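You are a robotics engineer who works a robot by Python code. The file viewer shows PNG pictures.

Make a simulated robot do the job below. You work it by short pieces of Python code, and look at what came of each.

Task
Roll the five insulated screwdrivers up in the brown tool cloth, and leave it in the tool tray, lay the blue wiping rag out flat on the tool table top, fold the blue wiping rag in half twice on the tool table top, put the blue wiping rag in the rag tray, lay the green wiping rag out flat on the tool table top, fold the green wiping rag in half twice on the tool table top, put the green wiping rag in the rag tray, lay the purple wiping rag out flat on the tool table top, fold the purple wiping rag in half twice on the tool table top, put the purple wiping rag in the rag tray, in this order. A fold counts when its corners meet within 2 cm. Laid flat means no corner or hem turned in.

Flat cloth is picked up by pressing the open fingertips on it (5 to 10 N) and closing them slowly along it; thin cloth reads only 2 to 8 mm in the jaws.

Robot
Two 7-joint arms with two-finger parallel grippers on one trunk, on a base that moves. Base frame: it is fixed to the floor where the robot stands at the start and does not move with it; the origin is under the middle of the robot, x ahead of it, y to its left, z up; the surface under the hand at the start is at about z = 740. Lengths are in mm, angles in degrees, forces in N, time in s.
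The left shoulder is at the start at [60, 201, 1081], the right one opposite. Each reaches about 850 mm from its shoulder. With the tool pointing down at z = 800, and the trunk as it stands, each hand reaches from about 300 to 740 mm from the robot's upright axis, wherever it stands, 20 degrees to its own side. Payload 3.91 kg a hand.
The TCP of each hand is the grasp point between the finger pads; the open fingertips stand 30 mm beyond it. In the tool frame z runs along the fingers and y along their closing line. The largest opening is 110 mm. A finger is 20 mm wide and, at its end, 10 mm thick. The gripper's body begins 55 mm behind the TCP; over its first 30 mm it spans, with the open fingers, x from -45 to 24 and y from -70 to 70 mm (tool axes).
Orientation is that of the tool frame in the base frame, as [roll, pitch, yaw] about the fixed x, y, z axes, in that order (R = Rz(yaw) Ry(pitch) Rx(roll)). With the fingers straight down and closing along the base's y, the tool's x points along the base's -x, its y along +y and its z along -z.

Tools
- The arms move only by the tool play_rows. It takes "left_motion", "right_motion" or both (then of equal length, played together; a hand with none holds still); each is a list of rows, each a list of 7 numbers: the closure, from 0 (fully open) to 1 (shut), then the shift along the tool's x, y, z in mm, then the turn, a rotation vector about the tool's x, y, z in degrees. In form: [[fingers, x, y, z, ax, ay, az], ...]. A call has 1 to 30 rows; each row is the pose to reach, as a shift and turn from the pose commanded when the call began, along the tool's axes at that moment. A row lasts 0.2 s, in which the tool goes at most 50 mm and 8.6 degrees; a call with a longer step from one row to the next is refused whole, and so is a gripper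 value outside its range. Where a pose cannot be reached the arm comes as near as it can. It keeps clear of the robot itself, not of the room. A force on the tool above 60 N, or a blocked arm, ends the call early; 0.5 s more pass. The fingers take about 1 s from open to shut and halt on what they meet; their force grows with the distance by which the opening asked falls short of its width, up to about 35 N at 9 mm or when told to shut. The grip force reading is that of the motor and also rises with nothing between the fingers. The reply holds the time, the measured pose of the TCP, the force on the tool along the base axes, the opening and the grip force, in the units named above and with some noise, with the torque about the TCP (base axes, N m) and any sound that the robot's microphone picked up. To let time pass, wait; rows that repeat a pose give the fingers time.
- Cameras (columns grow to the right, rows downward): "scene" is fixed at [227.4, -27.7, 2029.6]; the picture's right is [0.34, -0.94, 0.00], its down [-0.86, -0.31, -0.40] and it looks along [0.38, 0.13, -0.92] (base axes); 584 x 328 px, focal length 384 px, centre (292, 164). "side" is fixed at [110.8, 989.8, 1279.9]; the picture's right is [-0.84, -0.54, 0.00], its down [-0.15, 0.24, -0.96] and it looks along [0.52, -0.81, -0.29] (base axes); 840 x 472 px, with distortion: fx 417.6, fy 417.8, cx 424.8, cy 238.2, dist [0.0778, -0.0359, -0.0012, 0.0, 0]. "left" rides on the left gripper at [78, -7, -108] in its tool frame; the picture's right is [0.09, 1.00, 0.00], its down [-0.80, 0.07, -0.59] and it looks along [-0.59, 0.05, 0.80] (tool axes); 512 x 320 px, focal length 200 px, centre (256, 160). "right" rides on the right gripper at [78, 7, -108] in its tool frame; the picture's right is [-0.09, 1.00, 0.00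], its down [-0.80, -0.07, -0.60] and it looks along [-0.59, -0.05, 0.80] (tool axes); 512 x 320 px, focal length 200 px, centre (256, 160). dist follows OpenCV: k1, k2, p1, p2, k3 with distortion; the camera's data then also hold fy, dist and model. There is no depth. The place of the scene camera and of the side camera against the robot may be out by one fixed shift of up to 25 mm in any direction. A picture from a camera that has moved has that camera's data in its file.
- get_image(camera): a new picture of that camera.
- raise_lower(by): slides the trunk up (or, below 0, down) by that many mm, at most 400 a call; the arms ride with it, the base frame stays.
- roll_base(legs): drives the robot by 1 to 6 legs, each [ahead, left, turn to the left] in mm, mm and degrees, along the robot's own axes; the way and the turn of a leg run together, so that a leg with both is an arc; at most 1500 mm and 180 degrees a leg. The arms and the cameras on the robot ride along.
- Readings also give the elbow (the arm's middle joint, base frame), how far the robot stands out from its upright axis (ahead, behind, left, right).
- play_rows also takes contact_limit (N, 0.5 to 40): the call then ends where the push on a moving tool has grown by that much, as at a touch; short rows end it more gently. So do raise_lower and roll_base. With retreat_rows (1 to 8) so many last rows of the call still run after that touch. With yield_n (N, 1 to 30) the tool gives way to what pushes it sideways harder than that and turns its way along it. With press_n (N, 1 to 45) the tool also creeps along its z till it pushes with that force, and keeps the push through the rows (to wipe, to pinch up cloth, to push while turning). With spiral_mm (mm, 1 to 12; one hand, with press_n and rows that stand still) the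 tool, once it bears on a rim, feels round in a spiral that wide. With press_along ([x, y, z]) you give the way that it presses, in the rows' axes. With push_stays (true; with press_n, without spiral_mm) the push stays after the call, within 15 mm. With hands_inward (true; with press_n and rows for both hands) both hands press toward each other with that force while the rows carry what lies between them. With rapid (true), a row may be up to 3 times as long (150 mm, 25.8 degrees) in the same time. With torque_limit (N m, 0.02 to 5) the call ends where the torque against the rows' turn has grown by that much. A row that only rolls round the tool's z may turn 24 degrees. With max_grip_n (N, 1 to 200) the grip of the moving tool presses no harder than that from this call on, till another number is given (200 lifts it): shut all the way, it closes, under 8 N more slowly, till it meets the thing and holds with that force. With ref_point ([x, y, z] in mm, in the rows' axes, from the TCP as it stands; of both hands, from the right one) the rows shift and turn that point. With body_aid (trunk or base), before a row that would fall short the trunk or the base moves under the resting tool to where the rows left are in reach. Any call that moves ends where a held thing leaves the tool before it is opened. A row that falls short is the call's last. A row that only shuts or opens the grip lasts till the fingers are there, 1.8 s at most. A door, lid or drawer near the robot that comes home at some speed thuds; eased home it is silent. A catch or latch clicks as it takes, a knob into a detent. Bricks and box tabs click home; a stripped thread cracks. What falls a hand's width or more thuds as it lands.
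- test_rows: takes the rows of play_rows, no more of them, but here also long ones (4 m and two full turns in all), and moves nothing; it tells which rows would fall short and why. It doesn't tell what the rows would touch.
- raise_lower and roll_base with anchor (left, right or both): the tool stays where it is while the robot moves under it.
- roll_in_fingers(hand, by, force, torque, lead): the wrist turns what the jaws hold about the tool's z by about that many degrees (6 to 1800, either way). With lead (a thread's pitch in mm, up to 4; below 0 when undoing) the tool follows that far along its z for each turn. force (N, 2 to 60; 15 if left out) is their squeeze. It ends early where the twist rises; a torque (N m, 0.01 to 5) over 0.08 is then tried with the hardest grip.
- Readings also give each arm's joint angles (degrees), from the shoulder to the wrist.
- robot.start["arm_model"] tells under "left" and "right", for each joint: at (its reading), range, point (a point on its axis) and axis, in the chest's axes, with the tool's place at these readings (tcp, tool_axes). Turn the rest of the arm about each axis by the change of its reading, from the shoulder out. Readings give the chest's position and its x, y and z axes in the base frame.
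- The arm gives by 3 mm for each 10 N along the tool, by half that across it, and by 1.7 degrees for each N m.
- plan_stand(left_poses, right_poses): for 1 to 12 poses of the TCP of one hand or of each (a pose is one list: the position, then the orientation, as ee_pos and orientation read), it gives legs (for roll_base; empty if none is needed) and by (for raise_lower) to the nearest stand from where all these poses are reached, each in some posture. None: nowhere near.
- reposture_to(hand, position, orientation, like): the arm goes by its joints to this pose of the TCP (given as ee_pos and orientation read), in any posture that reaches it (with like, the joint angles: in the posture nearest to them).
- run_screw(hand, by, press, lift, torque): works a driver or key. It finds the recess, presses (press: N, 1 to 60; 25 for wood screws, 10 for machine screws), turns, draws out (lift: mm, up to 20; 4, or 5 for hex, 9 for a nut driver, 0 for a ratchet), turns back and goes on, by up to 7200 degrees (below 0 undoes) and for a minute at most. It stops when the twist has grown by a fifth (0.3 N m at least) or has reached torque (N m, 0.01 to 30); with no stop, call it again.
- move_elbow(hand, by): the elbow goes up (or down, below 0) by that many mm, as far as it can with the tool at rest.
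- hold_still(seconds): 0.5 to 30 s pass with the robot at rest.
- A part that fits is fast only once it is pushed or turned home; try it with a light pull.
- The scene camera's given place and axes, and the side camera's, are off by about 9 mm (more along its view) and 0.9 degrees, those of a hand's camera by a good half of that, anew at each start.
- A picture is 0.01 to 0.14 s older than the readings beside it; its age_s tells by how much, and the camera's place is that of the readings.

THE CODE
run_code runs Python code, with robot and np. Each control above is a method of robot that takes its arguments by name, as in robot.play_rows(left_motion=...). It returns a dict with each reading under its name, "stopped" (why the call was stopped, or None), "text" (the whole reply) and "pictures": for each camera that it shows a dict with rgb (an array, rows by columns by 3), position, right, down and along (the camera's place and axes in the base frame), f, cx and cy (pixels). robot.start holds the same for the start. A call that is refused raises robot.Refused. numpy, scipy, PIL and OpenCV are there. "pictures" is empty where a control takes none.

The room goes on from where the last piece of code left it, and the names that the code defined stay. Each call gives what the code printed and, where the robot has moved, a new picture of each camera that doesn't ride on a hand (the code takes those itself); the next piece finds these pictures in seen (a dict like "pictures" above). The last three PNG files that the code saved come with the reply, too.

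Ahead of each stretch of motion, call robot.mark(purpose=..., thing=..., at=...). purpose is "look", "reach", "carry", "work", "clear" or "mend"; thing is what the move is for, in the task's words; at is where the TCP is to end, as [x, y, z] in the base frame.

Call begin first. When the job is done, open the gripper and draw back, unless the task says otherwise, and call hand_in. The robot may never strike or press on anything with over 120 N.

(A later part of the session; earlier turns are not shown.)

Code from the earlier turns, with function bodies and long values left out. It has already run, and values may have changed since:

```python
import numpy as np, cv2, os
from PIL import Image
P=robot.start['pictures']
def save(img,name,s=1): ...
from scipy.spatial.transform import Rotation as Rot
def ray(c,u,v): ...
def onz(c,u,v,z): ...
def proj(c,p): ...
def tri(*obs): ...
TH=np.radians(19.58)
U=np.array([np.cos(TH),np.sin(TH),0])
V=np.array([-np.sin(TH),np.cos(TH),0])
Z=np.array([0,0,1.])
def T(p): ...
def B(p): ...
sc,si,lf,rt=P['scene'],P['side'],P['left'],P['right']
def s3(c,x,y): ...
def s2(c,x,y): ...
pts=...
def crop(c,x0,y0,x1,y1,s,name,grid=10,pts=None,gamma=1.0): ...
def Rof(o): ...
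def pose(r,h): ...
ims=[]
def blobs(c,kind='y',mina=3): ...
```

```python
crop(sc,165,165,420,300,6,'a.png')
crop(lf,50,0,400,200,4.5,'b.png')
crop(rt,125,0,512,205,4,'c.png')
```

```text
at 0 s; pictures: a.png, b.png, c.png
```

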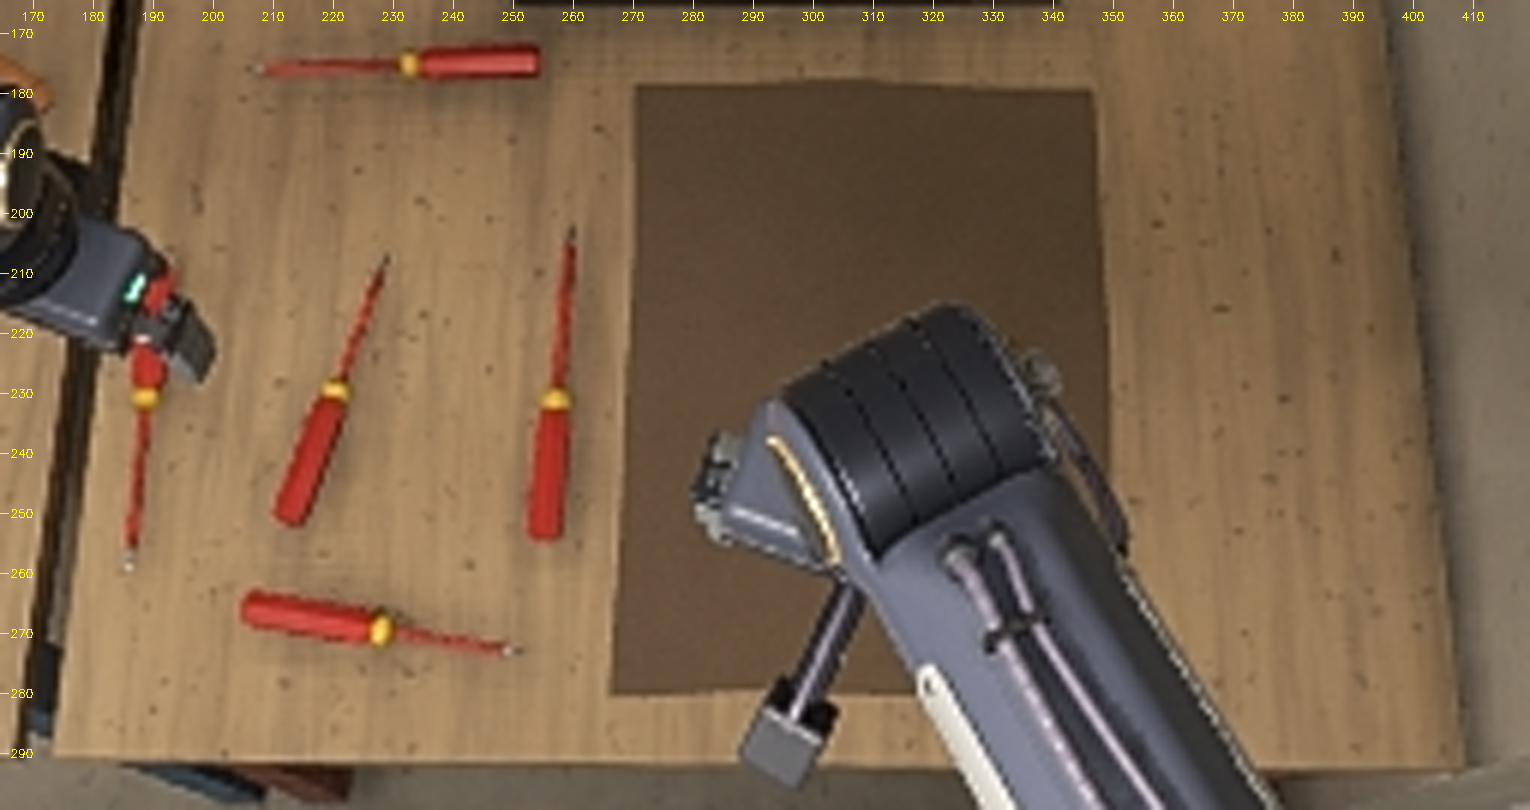

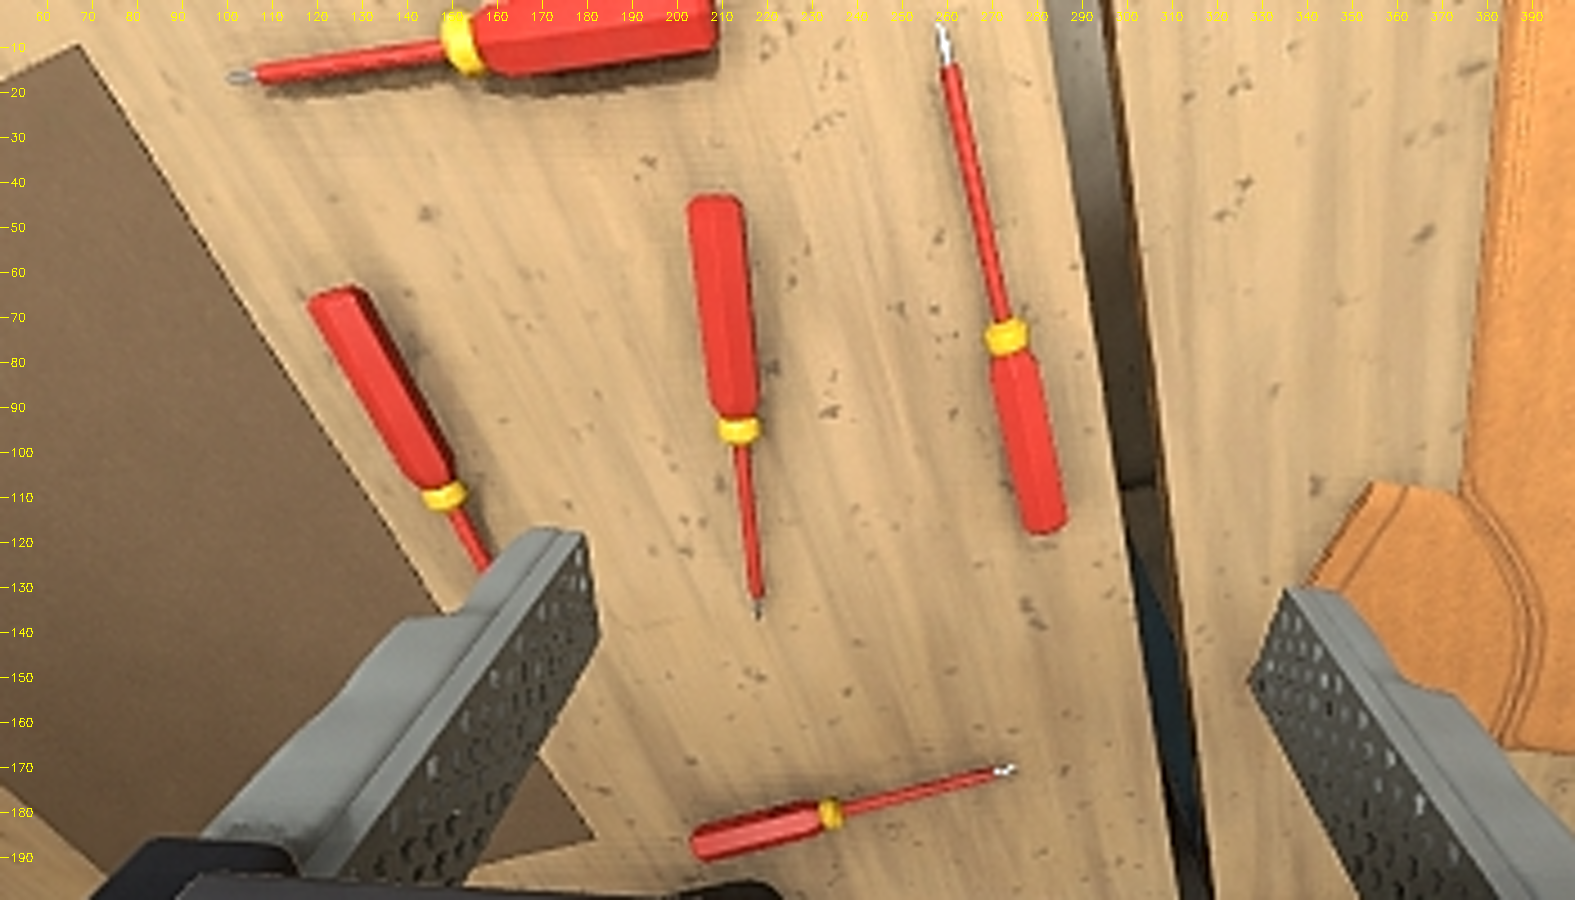

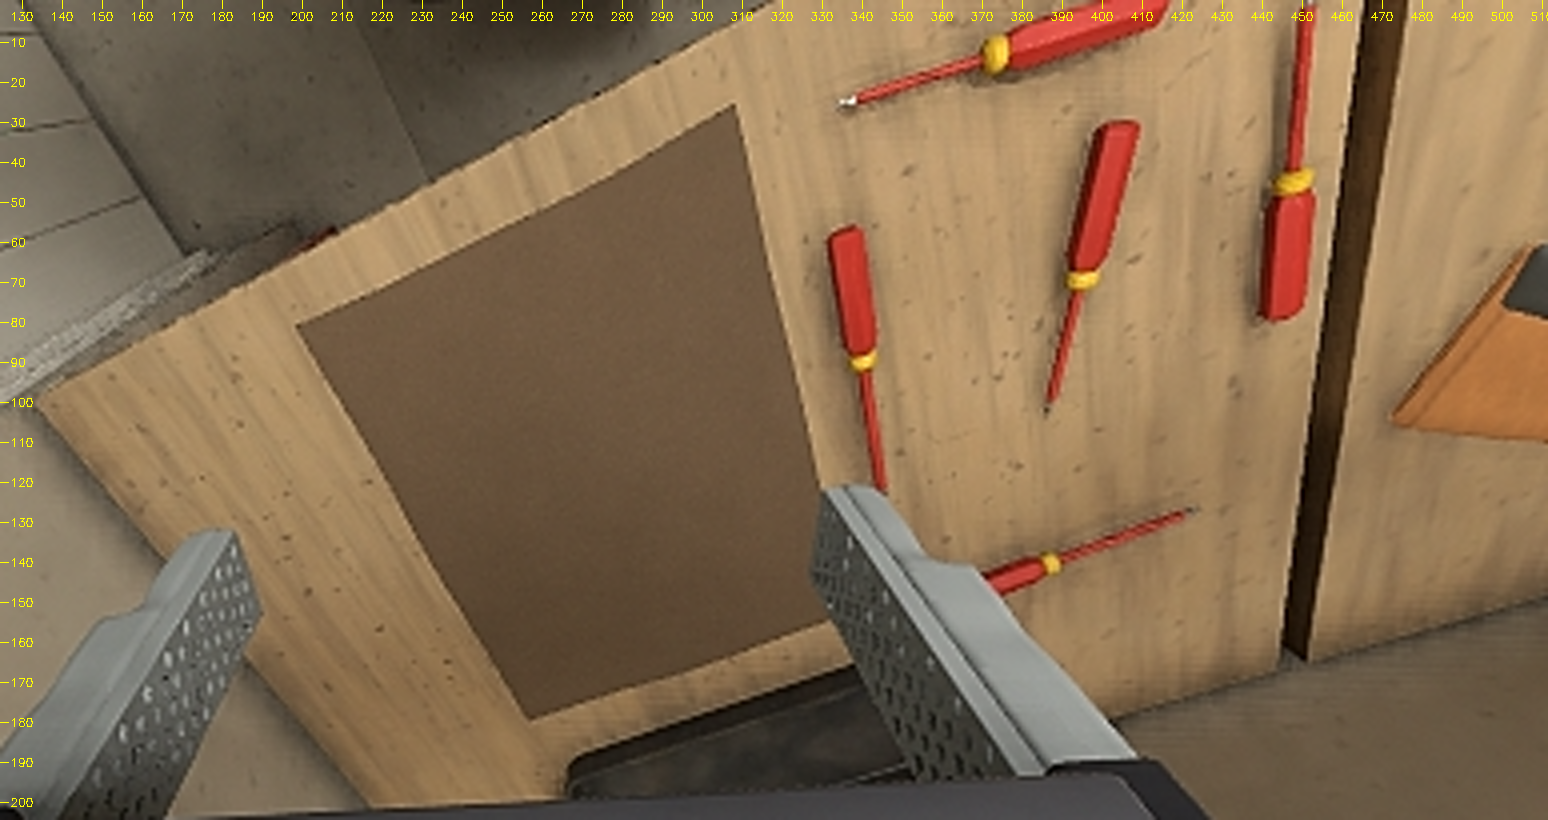

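```python
from scipy.optimize import least_squares
def cp(c,x0,y0,s): return lambda x,y:(c,x/s+x0-.5,y/s+y0-.5)
for k in P: P[k]['name']=k
a_=cp(sc,165,165,6);l_=cp(lf,50,0,4.5);r_=cp(rt,125,0,4);s_=cp(si,300,250,5);sb=cp(si,320,130,8);cb=cp(sc,140,50,5)
FE={
'cNL':([a_(611,696),l_(80,43),r_(735,102),s_(1261,532)],742),
'cFL':([a_(636,85),l_(596,839),s_(536,436)],742),
'cFR':([a_(1093,90),r_(529,721),s_(651,218)],742),
'cNR':([r_(296,325),s_(1235,283)],742),
'Acol':([a_(556,399),l_(444,496),r_(863,361),s_(912,505)],None),
'Bcol':([a_(335,390),l_(739,430),r_(1083,279),s_(871,661)],None),
'Ccol':([a_(146,398),l_(1006,337),r_(1293,181),s_(855,839)],None),
'Dcol':([a_(381,631),l_(461,44),r_(996,54),s_(1200,653)],None),
'Ecol':([a_(410,64),l_(831,814),r_(1051,563),s_(440,557)],None),
'Atip':([a_(573,226),s_(701,475)],None),
'Btip':([a_(389,254),l_(759,619),r_(1046,416),s_(694,606)],None),
'Ctip':([a_(128,573),l_(940,22),s_(1117,886)],None),
'Dtip':([a_(522,651),l_(227,78),r_(837,105),s_(1219,562)],None),
'Etip':([a_(247,69),l_(1016,767),r_(1196,509),s_(372,704)],None),
'tNR':([a_(1466,767),r_(36,402),s_(1274,172)],740),
'tNL':([a_(53,757),s2(si,1167,915)],740),
'tFL':([s2(si,534,805),r_(1281,655)],740),
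'sleeve':([l_(1374,481),r_(1391,423),s2(si,722,870)],None),
'shNL':([cb(45,548),sb(722,775)],None),
'sh2NR':([s3(sc,425,477),sb(695,806)],None),
}
for k in FE: FE[k]=list(FE[k])
TIPS={'left':[([10,-55,30],179.3,118.0),([-10,-55,30],183.3,141.5),([10,55,30],335,130),([-10,55,30],326.5,150.7)],
'right':[([10,-55,30],182.8,131.8),([-10,-55,30],190.3,152.5),([10,55,30],330,121.8),([-10,55,30],327,145)]}
pl,Rl=pose(robot.start,'left');pr,Rr=pose(robot.start,'right')
KN=[]
for h,(p,R) in (('left',(pl,Rl)),('right',(pr,Rr))):
    for t,x,y in TIPS[h]: KN.append((p+R@np.array(t,float),(P[h],x,y),1.0))
KN+= [(pl+Rl@np.array([10,65,30.]),s_(864,350),1.0),(pl+Rl@np.array([-10,65,30.]),s_(814,335),1.0),(pl+Rl@np.array([10,-55,30.]),s_(1008,222),1.0),(pl+Rl@np.array([-10,-55,30.]),s_(966,212),1.0),
 (pl+Rl@np.array([10,-55,30.]),a_(197,382),1.5)]
CAL={k:np.zeros(6) for k in P}
def fixc(c,cal=None):
    x=(cal or CAL)[c['name']]
    c0=c.get('raw',c)
    M=np.stack([c0['right'],c0['down'],c0['along']],1)
    M2=M@Rot.from_rotvec(np.radians(x[3:])).as_matrix()
    d=dict(c0);d['raw']=c0;d['position']=c0['position']+M@x[:3];d['right'],d['down'],d['along']=M2.T
    return d
def bundle(verbose=True):
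    global CAL,PT
    names=list(CAL);keys=list(FE)
    x0=np.concatenate([CAL[n] for n in names]+[tri(*FE[k][0])[0] if len(FE[k][0])>1 else onz(*FE[k][0][0],745) for k in keys])
    def res(x,det=False):
        cal={n:x[6*i:6*i+6] for i,n in enumerate(names)};r=[];cache={}
        def F(c):
            if id(c) not in cache: cache[id(c)]=fixc(c,cal)
            return cache[id(c)]
        for n in names:
            s=np.array([14,14,18,.6,.6,.6]) if n in('scene','side') else np.array([3,3,7,.4,.4,.4])
            r+=list(cal[n]/s)
        for j,k in enumerate(keys):
            p=x[24+3*j:27+3*j];ee=[]
            for c,u,v in FE[k][0]:
                e=proj(F(c),p)[0]-[u,v];r+=list(e/.6);ee.append(round(float(np.linalg.norm(e)),1))
            if FE[k][1]: r.append((p[2]-FE[k][1])/1.5)
            if det: print(k,T(p),ee)
        for p,(c,u,v),s in KN:
            e=proj(F(c),p)[0]-[u,v];r+=list(e/s)
            if det: print('kn',c['name'],e)
        return np.array(r)
    s=least_squares(res,x0,loss='soft_l1',f_scale=2)
    CAL={n:s.x[6*i:6*i+6] for i,n in enumerate(names)}
    PT={k:s.x[24+3*j:27+3*j] for j,k in enumerate(keys)}
    if verbose: res(s.x,True)
    for n in names: print(n,np.round(CAL[n],2).tolist())
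bundle()
```

```text
cNL [344.7  -7.4 741.7] [0.5, 0.5, 0.4, 0.5]
cFL [701.2 -10.  741.6] [0.2, 0.2, 0.4]
cFR [ 702.1 -286.9  742. ] [0.4, 0.2, 0.3]
cNR [ 344.9 -285.6  741.7] [0.2, 0.3]
Acol [505.1  27.2 752.6] [0.3, 0.3, 0.1, 0.2]
Bcol [509.8 153.  753.5] [0.1, 0.2, 0.1, 0.2]
Ccol [503.  259.7 753.2] [0.2, 0.4, 0.3, 0.3]
Dcol [377.1 115.6 755.2] [0.3, 0.2, 0.3, 0.1]
Ecol [707.5 124.8 754. ] [0.2, 0.4, 0.3, 0.2]
Atip [608.3  22.8 750.5] [0.1, 0.1]
Btip [590.4 129.4 751.2] [0.1, 0.4, 0.2, 0.5]
Ctip [409.3 258.5 751.5] [0.8, 0.3, 0.1]
Dtip [366.   38.9 752.5] [0.6, 0.2, 0.2, 0.3]
Etip [705.1 222.7 748.8] [0.3, 0.4, 0.6, 0.6]
tNR [ 314.8 -469.   740.4] [0.3, 0.5, 0.5]
tNL [311.2 290.4 740. ] [0.0, 0.0]
tFL [896.7 298.1 741. ] [0.9, 1.8]
sleeve [685.1 341.4 745.4] [51.5, 2.8, 0.5]
shNL [ 609.4  289.3 1116.1] [0.3, 0.2]
sh2NR [ 609.9  308.6 1114.9] [0.1, 0.1]
kn left [ 0.3 -0.7]
kn left [0.1 0.5]
kn left [-0.4 -1. ]
kn left [0.  1.3]
kn right [0.3 0.1]
kn right [0. 1.]
kn right [-0.  -0.5]
kn right [-0.6 -0.6]
kn side [ 0.4 -0. ]
kn side [-0.5 -0.3]
kn side [1.  0.3]
kn side [-0.7 -0.2]
kn scene [-3.1 -0.2]
scene [-11.43, -1.66, -10.71, -0.23, -0.13, -0.6]
right [-1.41, -3.6, 2.75, 0.17, 0.38, -0.28]
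left [-0.19, -2.47, 11.16, 0.23, -0.15, 0.29]
side [-5.49, -2.35, -20.01, 0.14, -0.05, -0.47]
at 0 s; pictures: none, as the robot has not moved
```

```python
FE['sleeve'][0]=FE['sleeve'][0][1:]
bundle(False)
def C(o): return (fixc(o[0]),o[1],o[2])
for k,o in {'A':[a_(546,539),l_(334,292),r_(844,228),s_(1080,537)],'B':[a_(288,522),l_(714,196),r_(1119,123),s_(1052,726)],'C':[l_(1045,530),r_(1280,317),s_(647,810)],'D':[a_(243,608),s_(1174,772),l_(716,20)],'E':[a_(540,61),l_(695,846),s_(484,468)]}.items():
    p,e=tri(*[C(x) for x in o]);PT[k+'butt']=p
    d=T(PT[k+'tip']-p);print(k,T(p),T(PT[k+'col']),T(PT[k+'tip']),e,'len',np.linalg.norm(d).round(),'handle',np.linalg.norm(PT[k+'col']-p).round(),'ang',np.degrees(np.arctan2(d[1],d[0])).round(1))
for nm,o in {'tray NL':s_(402,440),'tray FL':s_(128,420),'tray NR':s_(570,168),'tray FR':s_(350,152),'trayNLbot':s_(385,497),'trayFLbot':s_(143,478),'nearedge':s_(490,300)}.items():
    print(nm,[T(onz(*C(o),z)) for z in (740,765,770)])
print([T(onz(*C(cb(x,y)),768)) for x,y in [(545,568),(560,577),(1000,577),(1018,570)]])
print([T(onz(*C(r_(x,y)),768)) for x,y in [(567,790),(580,765),(850,675),(910,768)]])
for nm,o in {'yNL':[cb(835,508),sb(1085,270)],'yNR':[cb(1512,512),sb(1213,185)],'yFL':[cb(828,45),sb(188,257)],'yFR':[cb(1440,48),sb(520,165)],'yNLb':[cb(843,548),sb(1070,435)]}.items():
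    p,e=tri(*[C(x) for x in o]);print(nm,T(p),e)
o,d=ray(*C(sb(722,856)));print('shelf under',T(o+d*(609-o@U)/(d@U)),T(o+d*(289-o@V)/(d@V)))
AM=robot.start['arm_model']
def fk(h,q,chest=None):
    m=AM[h];R=np.eye(3);t=np.zeros(3);pts=[];ax=[]
    for i in range(7):
        p=np.array(m['point'][i]);a=np.array(m['axis'][i]);a=a/np.linalg.norm(a)
        pts.append(R@p+t);ax.append(R@a)
        Ri=Rot.from_rotvec(a*np.radians(q[i]-m['at'][i])).as_matrix()
        t=R@(p-Ri@p)+t;R=R@Ri
    tcp=R@np.array(m['tcp'])+t;Rt=R@np.array(m['tool_axes']).T
    pts=np.array(pts);ax=np.array(ax)
    if chest is not None:
        c,Rc=chest;return Rc@tcp+c,Rc@Rt,pts@Rc.T+c,ax@Rc.T
    return tcp,Rt,pts,ax
def chest_of(r): return np.array(r['chest position']),np.array(r['chest axes']).T
for h in AM:
    print(fk(h,robot.start[h+'_joint angles'],chest_of(robot.start)))
    print(fk(h,[0]*7))
```

```text
scene [-10.94, -1.34, -11.75, -0.21, -0.1, -0.56]
right [-0.92, -3.69, 2.79, 0.15, 0.22, -0.26]
left [-0.18, -2.46, 11.07, 0.25, -0.14, 0.14]
side [-6.02, -2.9, -20.1, 0.14, -0.0, -0.36]
A [427.6  29.9 749.5] [505.4  26.4 752.2] [608.6  21.9 750.4] [0.9, 0.5, 1.4, 0.1] len 181.0 handle 78.0 ang -2.5
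B [435.4 172.9 750.8] [510.1 152.2 752.9] [590.8 128.6 750.6] [0.6, 0.5, 0.2, 0.2] len 162.0 handle 78.0 ang -15.9
C [581.9 259.8 751.2] [503.3 259.  752.6] [409.2 258.  751.3] [0.7, 0.8, 0.8] len 173.0 handle 79.0 ang -179.4
D [389.7 192.3 752.8] [377.2 114.8 754.8] [366.1  38.1 752.3] [1.0, 0.9, 1.9] len 156.0 handle 79.0 ang -98.7
E [711.5  46.1 753.1] [708.  124.  753.6] [705.6 221.9 748.2] [0.2, 0.5, 0.3] len 176.0 handle 78.0 ang 91.9
tray NL [array([767.1,   8. , 740. ]), array([752.1,  49.3, 765. ]), array([749.1,  57.6, 770. ])]
tray FL [array([912. ,  21.5, 740. ]), array([890.4,  62.2, 765. ]), array([886.1,  70.4, 770. ])]
tray NR [array([ 775.8, -360.9,  740. ]), array([ 760.3, -302.8,  765. ]), array([ 757.3, -291.1,  770. ])]
tray FR [array([ 930.5, -351.8,  740. ]), array([ 908.1, -294.1,  765. ]), array([ 903.6, -282.6,  770. ])]
trayNLbot [array([757.2,  61.1, 740. ]), array([742.7, 100. , 765. ]), array([739.8, 107.8, 770. ])]
trayFLbot [array([879.1,  72. , 740. ]), array([858.9, 110.4, 765. ]), array([854.9, 118.1, 770. ])]
nearedge [array([ 770.1, -155.9,  740. ]), array([ 754.9, -107.1,  765. ]), array([751.9, -97.3, 770. ])]
[array([750.3,  68.1, 768. ]), array([743.4,  56.9, 768. ]), array([ 746.8, -260.4,  768. ]), array([ 752.4, -273.6,  768. ])]
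[array([ 768.3, -282.1,  768. ]), array([ 744.5, -260.3,  768. ]), array([739.7, -31.1, 768. ]), array([864. ,  -3.7, 768. ])]
yNL [ 607.6 -125.8 1173.6] [1.9, 1.9]
yNR [ 610.6 -464.5 1171.1] [1.4, 1.4]
yFL [ 902.5 -123.1 1166.6] [1.6, 1.6]
yFR [ 902.5 -466.3 1170. ] [2.3, 2.3]
yNLb [ 610.7 -131.8 1120.7] [0.6, 0.6]
shelf under [ 609.   291.5 1100.6] [ 609.7  289.  1099.8]
(array([ 383.5,  383.4, 1000.3]), array([[-1., -0.,  0.],
       [-0.,  1.,  0.],
       [-0.,  0., -1.]]), array([[  61.4,  144.6,  930.2],
       [  61.4,  199.8, 1081.4],
       [  82.8,  239.7, 1172.1],
       [ 132.6,  333.1, 1383.8],
       [ 212.8,  349.1, 1326.6],
       [ 383.5,  383.3, 1205.3],
       [ 383.5,  383.3, 1135.3]]), array([[-0. ,  0.3,  0.9],
       [-0.3,  0.9, -0.3],
       [-0.2, -0.4, -0.9],
       [-0.4,  0.9, -0.3],
       [-0.8, -0.2,  0.6],
       [-0.2,  1. ,  0. ],
       [-0. , -0. ,  1. ]]))
(array([ 58.7, 493.9, 802.5]), array([[ 1. ,  0. , -0. ],
       [-0. ,  0.9,  0.3],
       [ 0. , -0.3,  0.9]]), array([[  59.3,  145.9, -152.1],
       [  59.2,  201. ,   -0.9],
       [  59.2,  235.7,   94.4],
       [  59. ,  316.8,  316.7],
       [  59. ,  351. ,  410.5],
       [  58.8,  423.6,  609.9],
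       [  58.8,  447.6,  675.7]]), array([[-0. ,  0.3,  0.9],
       [ 0. ,  0.9, -0.3],
       [ 0. , -0.3, -0.9],
       [ 0. ,  0.9, -0.3],
       [ 0. , -0.3, -0.9],
       [ 0. ,  0.9, -0.3],
       [ 0. , -0.3, -0.9]]))
(array([ 376.9,  -10.4, 1150.2]), array([[-1., -0., -0.],
       [-0.,  1.,  0.],
       [ 0.,  0., -1.]]), array([[  61.4, -147.9,  930.2],
       [  61.4, -203. , 1081.4],
       [  94.6, -214.5, 1176.5],
       [ 171.8, -241.6, 1398.6],
       [ 237.5, -167.7, 1384.7],
       [ 377. ,  -10.6, 1355.2],
       [ 376.9,  -10.5, 1285.2]]), array([[ 0. ,  0.3, -0.9],
       [-0.5,  0.8,  0.3],
       [ 0.3, -0.1,  0.9],
       [-0.7,  0.7,  0.3],
       [ 0.7,  0.7, -0.1],
       [-0.7,  0.7,  0. ],
       [-0. ,  0. , -1. ]]))
(array([  58.6, -495.3,  802.1]), array([[ 1. , -0. , -0. ],
       [ 0. ,  0.9, -0.3],
       [ 0. ,  0.3,  0.9]]), array([[  59.3, -146.6, -152.2],
       [  59.2, -201.8,   -1. ],
       [  59.2, -236.6,   94.2],
       [  59. , -317.9,  316.5],
       [  59. , -352.2,  410.3],
       [  58.8, -425. ,  609.5],
       [  58.8, -449. ,  675.3]]), array([[ 0. ,  0.3, -0.9],
       [-0. ,  0.9,  0.3],
       [-0. , -0.3,  0.9],
       [-0. ,  0.9,  0.3],
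       [-0. , -0.3,  0.9],
       [-0. ,  0.9,  0.3],
       [-0. , -0.3,  0.9]]))
at 0 s; pictures: none, as the robot has not moved
```

```python
crop(sc,150,270,560,328,3.8,'a.png',gamma=.6)
crop(si,520,150,840,472,3,'b.png',gamma=.55,grid=20)
crop(rt,0,0,340,130,4.5,'c.png',gamma=.6,grid=20)
p,e=tri(C((sc,510,313)),C((si,579,198)));print('handle plate',T(p),e)
p,e=tri(C((sc,493,316)),C((si,590,197)));print('handle',T(p),e)
```

```text
handle plate [ 244.1 -642.7 1005.6] [0.4, 0.4]
handle [ 226.4 -588.3 1021.8] [9.4, 9.4]
at 0 s; pictures: a.png, b.png, c.png
```

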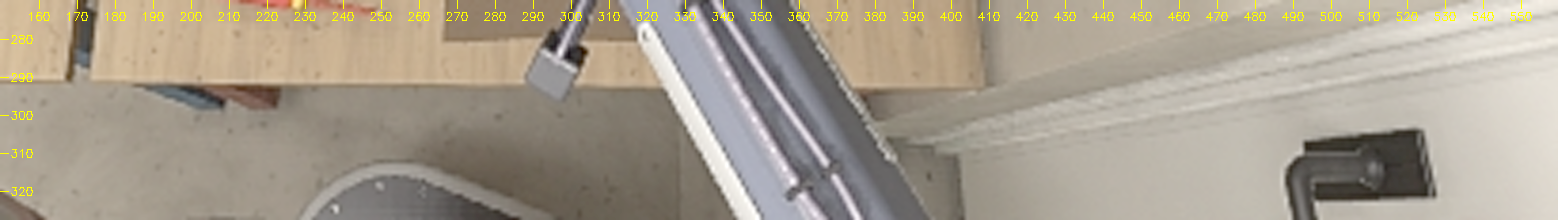

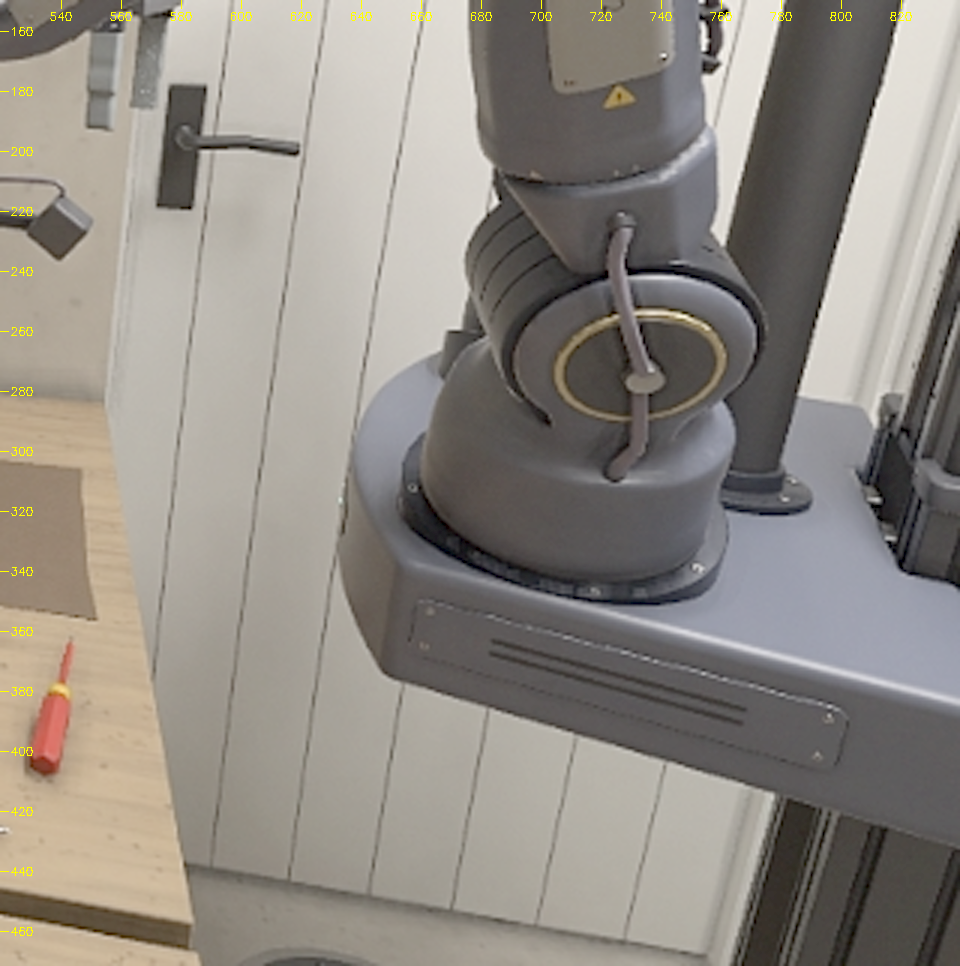

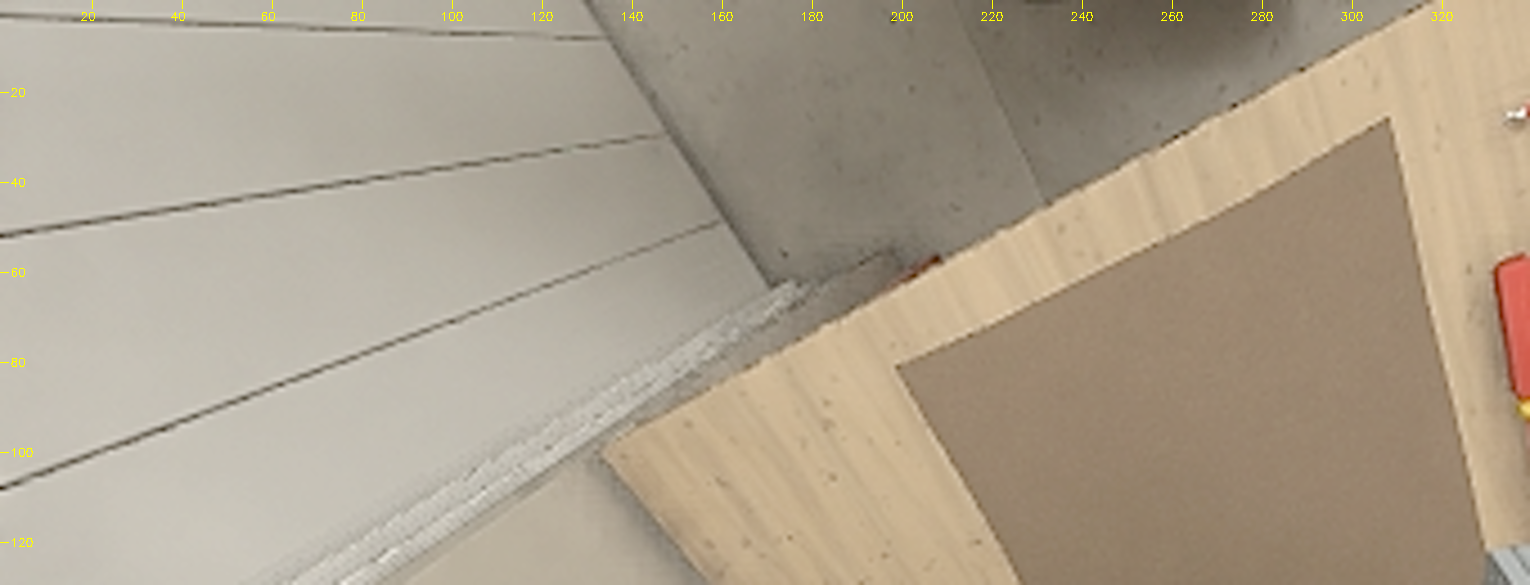

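```python
from scipy.interpolate import PchipInterpolator, CubicHermiteSpline
from scipy.spatial.transform import Slerp
RT=np.stack([U,V,Z],1)   # table->base
LAST=dict(robot.start)
def upd(r):
    for k,v in r.items():
        if k not in('pictures',): LAST[k]=v
    return r
def ori(yaw=0,fwd=0,lean=0):
    """table-frame tool orientation: yaw about vertical (0: camera toward robot, closing along v); fwd: fingers tilt toward +u; lean: fingers tilt toward +v"""
    R0=np.diag([-1.,1,-1])
    return (Rot.from_euler('y',-fwd,degrees=True)*Rot.from_euler('x',lean,degrees=True)*Rot.from_euler('z',yaw,degrees=True)).as_matrix()@R0
def cur(h,r=None):
    p,R=pose(r or LAST,h); return T(p),RT.T@R
def tip(h,r=None):
    p,R=cur(h,r); return p+30*R[:,2]
FING={'left':0.,'right':0.}
def W(t,R,w=None):
    """waypoint by fingertip point t (table frame), orientation, opening in mm"""
    return (np.array(t,float)-30*R[:,2],R,None if w is None else float(np.clip(1-w/110,0,1)))
def ang(A,Bm): return np.degrees(np.linalg.norm(Rot.from_matrix(A.T@Bm).as_rotvec()))
def mono(t,y):
    y=np.array(y,float)
    d=PchipInterpolator(t,y,axis=0).derivative()(t);d[0]=0;d[-1]=0
    return CubicHermiteSpline(t,y,d,axis=0)
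def traj(K,v=40,w=7.5,dur=None,start=None):
    hs=list(K);n=len(K[hs[0]]);keys={}
    for h in hs:
        p,R=(start or {}).get(h) or cur(h);ks=[(p,R,FING[h])]
        for k in K[h]:
            if k is None: k=ks[-1]
            ks.append((k[0],k[1],ks[-1][2] if k[2] is None else k[2]))
        keys[h]=ks
    vs=v if hasattr(v,'__len__') else [v]*n
    dt=[]
    for i in range(n):
        d=max(max(np.linalg.norm(keys[h][i+1][0]-keys[h][i][0])/vs[i],ang(keys[h][i][1],keys[h][i+1][1])/w,abs(keys[h][i+1][2]-keys[h][i][2])*4) for h in hs)
        d=max(d,.6)+(.5 if i==0 else 0)+(.5 if i==n-1 else 0)
        if dur and dur[i]: d=max(d,dur[i])
        dt.append(d)
    dt=np.array(dt)
    for it in range(60):
        t=np.r_[0,np.cumsum(dt)];N=int(np.ceil(t[-1]-1e-6));ts=np.linspace(0,t[-1],N+1);out={};bad=set()
        for h in hs:
            ks=keys[h];ps=mono(t,[k[0] for k in ks])(ts);fs=np.interp(ts,t,[k[2] for k in ks])
            ca=np.r_[0,np.cumsum([ang(ks[i][1],ks[i+1][1])+1e-4 for i in range(n)])]
            s=np.clip(mono(t,ca)(ts),0,ca[-1]);Rs=Slerp(ca,Rot.from_matrix([k[1] for k in ks]))(s).as_matrix()
            out[h]=(ps,Rs,fs)
            for j in range(N):
                if np.linalg.norm(ps[j+1]-ps[j])>49 or ang(Rs[j],Rs[j+1])>8.4: bad.add(min(n-1,np.searchsorted(t,(ts[j]+ts[j+1])/2)-1))
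        if not bad: break
        for i in bad: dt[i]*=1.06
    return out
def rows_of(tr,i0,i1):
    ps,Rs,fs=tr;rows=[]
    for j in range(i0+1,i1+1):
        rows.append([float(np.clip(fs[j],0,1))]+[float(x) for x in Rs[i0].T@(ps[j]-ps[i0])]+[float(x) for x in np.degrees(Rot.from_matrix(Rs[i0].T@Rs[j]).as_rotvec())])
    return rows
def ik(h,q,p,R,chest,it=30):
    q=np.array(q,float);rg=np.array(AM[h]['range'])
    for _ in range(it):
        t,Rt,pts,ax=fk(h,q,chest)
        e=np.r_[p-t,200*Rot.from_matrix(R@Rt.T).as_rotvec()]
        if np.linalg.norm(e)<.3: break
        J=np.vstack([np.cross(ax,t-pts).T,200*ax.T])
        dq=J.T@np.linalg.solve(J@J.T+100*np.eye(6),e)
        m=np.abs(dq).max()
        if m>.2: dq*=.2/m
        q=np.clip(q+np.degrees(dq),rg[:,0],rg[:,1])
    return q,np.linalg.norm(e)
BOX={'shelf':([609,-480,1100],[910,1200,1116]),'table':([312,-470,712],[910,1200,740]),'wallR':([305,-900,0],[1000,-476,2500]),'wallB':([905,-900,0],[1200,1500,2500]),
 'ytray':([607,-467,1116],[903,-123,1173]),'btray':([745,-286,740],[897,66,768]),'door':([-900,-900,0],[305,-585,2500])}
def spheres(h,q,chest):
    t,R,pts,ax=fk(h,q,chest);S=[]
    for a in np.linspace(0,1,6): S.append((pts[1]+(pts[3]-pts[1])*a,68,'upper'))
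    for a in np.linspace(0.1,.85,8): S.append((pts[3]+(pts[5]-pts[3])*a,56,'fore'))
    S.append((pts[5],56,'wrist'));S.append((pts[6],45,'flange'))
    for y in(-55,0,55): S.append((t+R@[-10,y,-82],34,'body'))
    S.append((t+R@[85,0,-116],26,'cam'))
    return [(T(c),r,n) for c,r,n in S]
def clear(S):
    best=(1e9,'')
    for c,r,n in S:
        for k,(lo,hi) in BOX.items():
            d=np.linalg.norm(np.maximum(0,np.maximum(np.array(lo)-c,c-np.array(hi))))-r
            if d<best[0]: best=(round(float(d)),n+'-'+k)
    return best
def sim(tr,chest=None,q0=None,verbose=True):
    chest=chest or chest_of(LAST);hs=list(tr);N=len(tr[hs[0]][0]);q={h:np.array((q0 or {}).get(h,LAST[h+'_joint angles']),float) for h in('left','right')}
    worst={h:(1e9,'') for h in hs};err={h:0 for h in hs};aa=(1e9,'')
    for j in range(N):
        for h in hs:
            q[h],e=ik(h,q[h],B(tr[h][0][j]),RT@tr[h][1][j],chest);err[h]=max(err[h],e)
        S={h:spheres(h,q[h],chest) for h in q}
        for h in hs:
            c=clear(S[h])
            if c[0]<worst[h][0]: worst[h]=c+(j,)
        A=np.array([s[0] for s in S['left']]);Bq=np.array([s[0] for s in S['right']])
        D=np.linalg.norm(A[:,None]-Bq[None],axis=2)-np.array([s[1] for s in S['left']])[:,None]-np.array([s[1] for s in S['right']])[None]
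        i,k=np.unravel_index(D.argmin(),D.shape)
        if D.min()<aa[0]: aa=(round(float(D.min())),S['left'][i][2]+'/'+S['right'][k][2],j)
    if verbose:
        for h in hs: print(' sim',h,'rows',N-1,'clear',worst[h],'ikerr',round(err[h],1),'q',q[h].round(),'elbow',T(fk(h,q[h],chest)[2][3]).round())
        print(' arms',aa)
    return q,worst,err,aa
def show(r=None,hs=('left','right')):
    r=r or LAST
    for h in hs: print(h,'tip',tip(h,r),'w',r[h+'_width'],'g',r[h+'_grasp_force'],'F',T(r[h+'_wrist_force']),'q',np.round(r[h+'_joint angles']),'elb',T(r[h+'_elbow']).round())
    print('t',r['time'],'stopped',r['stopped'],'chest',T(r['chest position']))
def play(tr,hold=0,**kw):
    hs=list(tr);N=len(tr[hs[0]][0])-1;i0=0
    nch=int(np.ceil((N+hold)/30));step=int(np.ceil(N/nch))
    while i0<N:
        i1=min(N,i0+step);a={h+'_motion':rows_of(tr[h],i0,i1) for h in hs}
        if i1==N and hold:
            for k in a: a[k]+=[a[k][-1]]*hold
        r=upd(robot.play_rows(**a,**kw))
        for h in hs: FING[h]=float(tr[h][2][i1])
        if r['stopped']: print('STOPPED',r['stopped']);break
        i0=i1
    extra=[l for l in r['text'].split('\n') if not any(l.startswith(s) for s in('left_','right_','time','trunk','robot x','stands','chest'))]
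    if extra: print('TEXT',extra)
    return r
def go(L=None,Rr=None,v=40,w=7.5,dur=None,dry=False,minclear=8,hold=0,**kw):
    K={}
    if L: K['left']=L
    if Rr: K['right']=Rr
    tr=traj(K,v,w,dur);q,worst,err,aa=sim(tr,verbose=dry)
    if dry: return tr
    if min(x[0] for x in worst.values())<minclear or max(err.values())>6:
        sim(tr);raise RuntimeError('clearance/reach')
    return play(tr,hold,**kw)
def test(tr):
    a={h+'_motion':rows_of(tr[h],0,len(tr[h][0])-1)[-30:] for h in tr}
    print(robot.test_rows(**a)['text'])
def mark(purpose,thing,t): robot.mark(purpose=purpose,thing=thing,at=[float(round(x)) for x in B(np.array(t,float))])
def chest_at(u,v,dz=0,hd=0):
    return B([u+3,v,1082.4+dz]),RT@Rot.from_euler('z',hd,degrees=True).as_matrix()
for st in [(100,-70,-100),(100,-70,-150),(70,-70,-100)]:
    ch=chest_at(*st);print(st)
    for h,t,R in [('left',[385,153,743],ori(-98.7)),('left',[385,153,743],ori(81.3)),('left',[543,259,743],ori(0)),('left',[711,64,743],ori(-88)),('left',[711,64,743],ori(92)),('left',[600,-233,745],ori(-90)),('left',[617,-85,745],ori(-90)),('left',[690,-70,740],ori(-90)),('right',[690,-225,740],ori(90)),('right',[445,29,743],ori(0)),('left',[820,-40,750],ori(-90,40)),('right',[820,-180,750],ori(90,40))]:
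        p,R,_=W(t,R);q,e=ik(h,LAST[h+'_joint angles'],B(p),RT@R,ch,100);print(' ',h,t,round(e),q.round(),clear(spheres(h,q,ch)))
```

```text
(100, -70, -100)
  left [385, 153, 743] 0 [  6.  25.   0. 140. -59.  24. -48.] (81, 'body-table')
  left [385, 153, 743] 0 [-17.  28. -25. 140. -34.  15. 109.] (81, 'body-table')
  left [543, 259, 743] 0 [ 13.  35.  -7. 104. -26.  37.   2.] (71, 'fore-shelf')
  left [711, 64, 743] 0 [  1.  63.  14.  64. -38.  62. -61.] (-1, 'fore-shelf')
  left [711, 64, 743] 0 [-15.  64. -18.  64.  -5.  57. 102.] (-11, 'fore-shelf')
  left [600, -233, 745] 0 [-28.  77.  21.  58. -41.  66. -31.] (41, 'fore-shelf')
  left [617, -85, 745] 0 [-13.  63.  17.  79. -42.  57. -39.] (21, 'fore-shelf')
  left [690, -70, 740] 0 [-11.  70.  17.  59. -40.  64. -50.] (8, 'fore-shelf')
  right [690, -225, 740] 0 [  5.  60.  16.  71. -41.  59. -62.] (3, 'fore-shelf')
  right [445, 29, 743] 0 [-41.  57.   4. 101. -29.  40.  70.] (81, 'body-table')
  left [820, -40, 750] 0 [-17.  69.  -3.  69. -76.  24. -14.] (17, 'body-btray')
  right [820, -180, 750] 0 [ -9.  63.  -2.  75. -82.  19. -14.] (17, 'body-btray')
(100, -70, -150)
  left [385, 153, 743] 0 [  9.  14.   9. 139. -42.  34. -63.] (81, 'body-table')
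  left [385, 153, 743] 0 [-10.  14. -12. 139. -34.  31. 110.] (81, 'body-table')
  left [543, 259, 743] 0 [ 12.  29.  -5. 103. -24.  45.   1.] (77, 'fore-shelf')
  left [711, 64, 743] 0 [ -1.  59.  15.  63. -36.  67. -62.] (13, 'fore-shelf')
  left [711, 64, 743] 0 [-16.  59. -17.  63.  -7.  62. 102.] (3, 'fore-shelf')
  left [600, -233, 745] 0 [-29.  73.  23.  57. -39.  71. -32.] (50, 'fore-shelf')
  left [617, -85, 745] 0 [-14.  58.  19.  78. -39.  62. -40.] (32, 'fore-shelf')
  left [690, -70, 740] 0 [-13.  66.  18.  59. -38.  70. -51.] (22, 'fore-shelf')
  right [690, -225, 740] 0 [  3.  55.  17.  70. -38.  65. -63.] (17, 'fore-shelf')
  right [445, 29, 743] 0 [-41.  51.   7. 101. -26.  47.  68.] (81, 'body-table')
  left [820, -40, 750] 0 [-16.  63.   3.  69. -72.  30. -21.] (17, 'body-btray')
  right [820, -180, 750] 0 [ -8.  58.   3.  75. -75.  24. -24.] (17, 'body-btray')
(70, -70, -100)
  left [385, 153, 743] 0 [  7.  27.   3. 134. -54.  27. -54.] (81, 'body-table')
  left [385, 153, 743] 0 [-15.  29. -23. 134. -28.  19. 103.] (81, 'body-table')
  left [543, 259, 743] 0 [ 12.  39.  -6.  97. -24.  41.   1.] (74, 'fore-shelf')
  left [711, 64, 743] 0 [  0.  68.  15.  53. -37.  67. -65.] (13, 'fore-shelf')
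  left [711, 64, 743] 0 [-13.  68. -17.  53.  -4.  62. 101.] (4, 'fore-shelf')
  left [600, -233, 745] 0 [-28.  81.  21.  49. -40.  70. -36.] (51, 'fore-shelf')
  left [617, -85, 745] 0 [-13.  66.  17.  71. -41.  60. -43.] (31, 'fore-shelf')
  left [690, -70, 740] 0 [-12.  75.  17.  48. -39.  69. -55.] (23, 'fore-shelf')
  right [690, -225, 740] 0 [  4.  64.  17.  61. -40.  64. -65.] (16, 'fore-shelf')
  right [445, 29, 743] 0 [-39.  59.   4.  96. -28.  42.  65.] (81, 'body-table')
  left [820, -40, 750] 0 [-14.  73.   2.  59. -71.  28. -24.] (17, 'body-btray')
  right [820, -180, 750] 0 [ -6.  67.   3.  66. -74.  23. -27.] (17, 'body-btray')
at 0 s; pictures: none, as the robot has not moved
```

```python
def drive(u,v,hd=0,**kw):
    x,y,h0=LAST['robot x, y, heading'];tgt=B([u,v,0])[:2];th=np.radians(np.degrees(TH)+hd-h0);h0=np.radians(h0)
    d=np.array([[np.cos(h0),np.sin(h0)],[-np.sin(h0),np.cos(h0)]])@(tgt-[x,y])
    if abs(th)>1e-3:
        a,b=np.sin(th)/th,(1-np.cos(th))/th;d=np.linalg.solve([[a,-b],[b,a]],d)
    if abs(th)<np.radians(.7): th=0
    r=upd(robot.roll_base(legs=[[float(d[0]),float(d[1]),float(np.degrees(th))]],**kw))
    x,y,h=r['robot x, y, heading'];print('base',T([x,y,0])[:2],round(h-np.degrees(TH),1),r['stopped']);return r
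def snap(*names):
    out=[]
    for n in names:
        r=robot.get_image(camera=n);c=r['pictures'][n];c['name']=n;out.append(fixc(c))
    return out if len(out)>1 else out[0]
mark('reach','insulated screwdrivers',[467,315,810])
r=drive(85,-70)
show()
r=upd(robot.raise_lower(by=-180));show();print(r['text'])
cl,cr=snap('left','right')
ks=[k for k in PT if k[0] in 'ABCDEc']
a=crop(cl,0,0,512,220,3,None,grid=20,pts=proj(cl,[PT[k] for k in ks]));b=crop(cr,0,0,512,220,3,None,grid=20,pts=proj(cr,[PT[k] for k in ks]))
Image.fromarray(np.vstack([a,b])).save('a.png')
```

```text
base [ 88.9 -70. ] 0.3 None
left tip [470.1 318.8 970.6] w 110.2 g 0.0 F [-0.3  0.   0. ] q [ 17.  13.  -6. 106. -21.  55. -11.] elb [ 220.  269. 1381.]
right tip [ 465.8  -74.1 1121.8] w 110.0 g 0.1 F [ 0.1  1.1 -0.2] q [-33.  23.  10.  90. -19.  82.  48.] elb [ 263. -308. 1398.]
t 1.5 stopped None chest [  89.5  -69.4 1081.8]
left tip [469.5 318.7 791.2] w 110.2 g 0.1 F [ 0.  -0.2  0.9] q [ 17.  13.  -6. 106. -21.  55. -11.] elb [ 219.  267. 1204.]
right tip [466.3 -76.8 942.2] w 110.0 g 0.1 F [ 0.5 -0.5  0.4] q [-33.  23.  10.  90. -19.  82.  48.] elb [ 263. -310. 1217.]
t 4.3 stopped None chest [ 90.4 -69.5 902.8]
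time: 4.3
left_ee_pos: [335.6, 457.7, 821.2]
left_orientation: [-179.9, -0.1, -159.9]
left_wrist_force: [0.1, -0.2, 0.9]
left_moment: [0.04, -0.02, 0.01]
left_width: 110.2
left_grasp_force: 0.1
left_joint angles: [17.0, 12.7, -5.7, 106.1, -21.1, 55.3, -11.3]
left_elbow: [116.8, 325.2, 1203.7]
right_ee_pos: [465.1, 83.9, 972.2]
right_orientation: [-180.0, -0.1, -160.0]
right_wrist_force: [0.6, -0.3, 0.4]
right_moment: [-0.01, 0.03, 0.01]
right_width: 110.0
right_grasp_force: 0.1
right_joint angles: [-33.3, 23.0, 10.3, 89.8, -18.6, 82.2, 48.3]
right_elbow: [351.7, -203.6, 1217.4]
trunk travel left (down, up): [-345.0, 245.0]
robot x, y, heading: [107.3, -36.3, 19.9]
stands out: [432.0, 287.0, 455.0, 311.0]
chest position: [108.5, -35.2, 902.8]
chest axes: [[0.9398, 0.3417, -0.0007], [-0.3417, 0.9398, -0.0004], [0.0006, 0.0006, 1.0]]
at 4 s; pictures: scene, side, a.png
```

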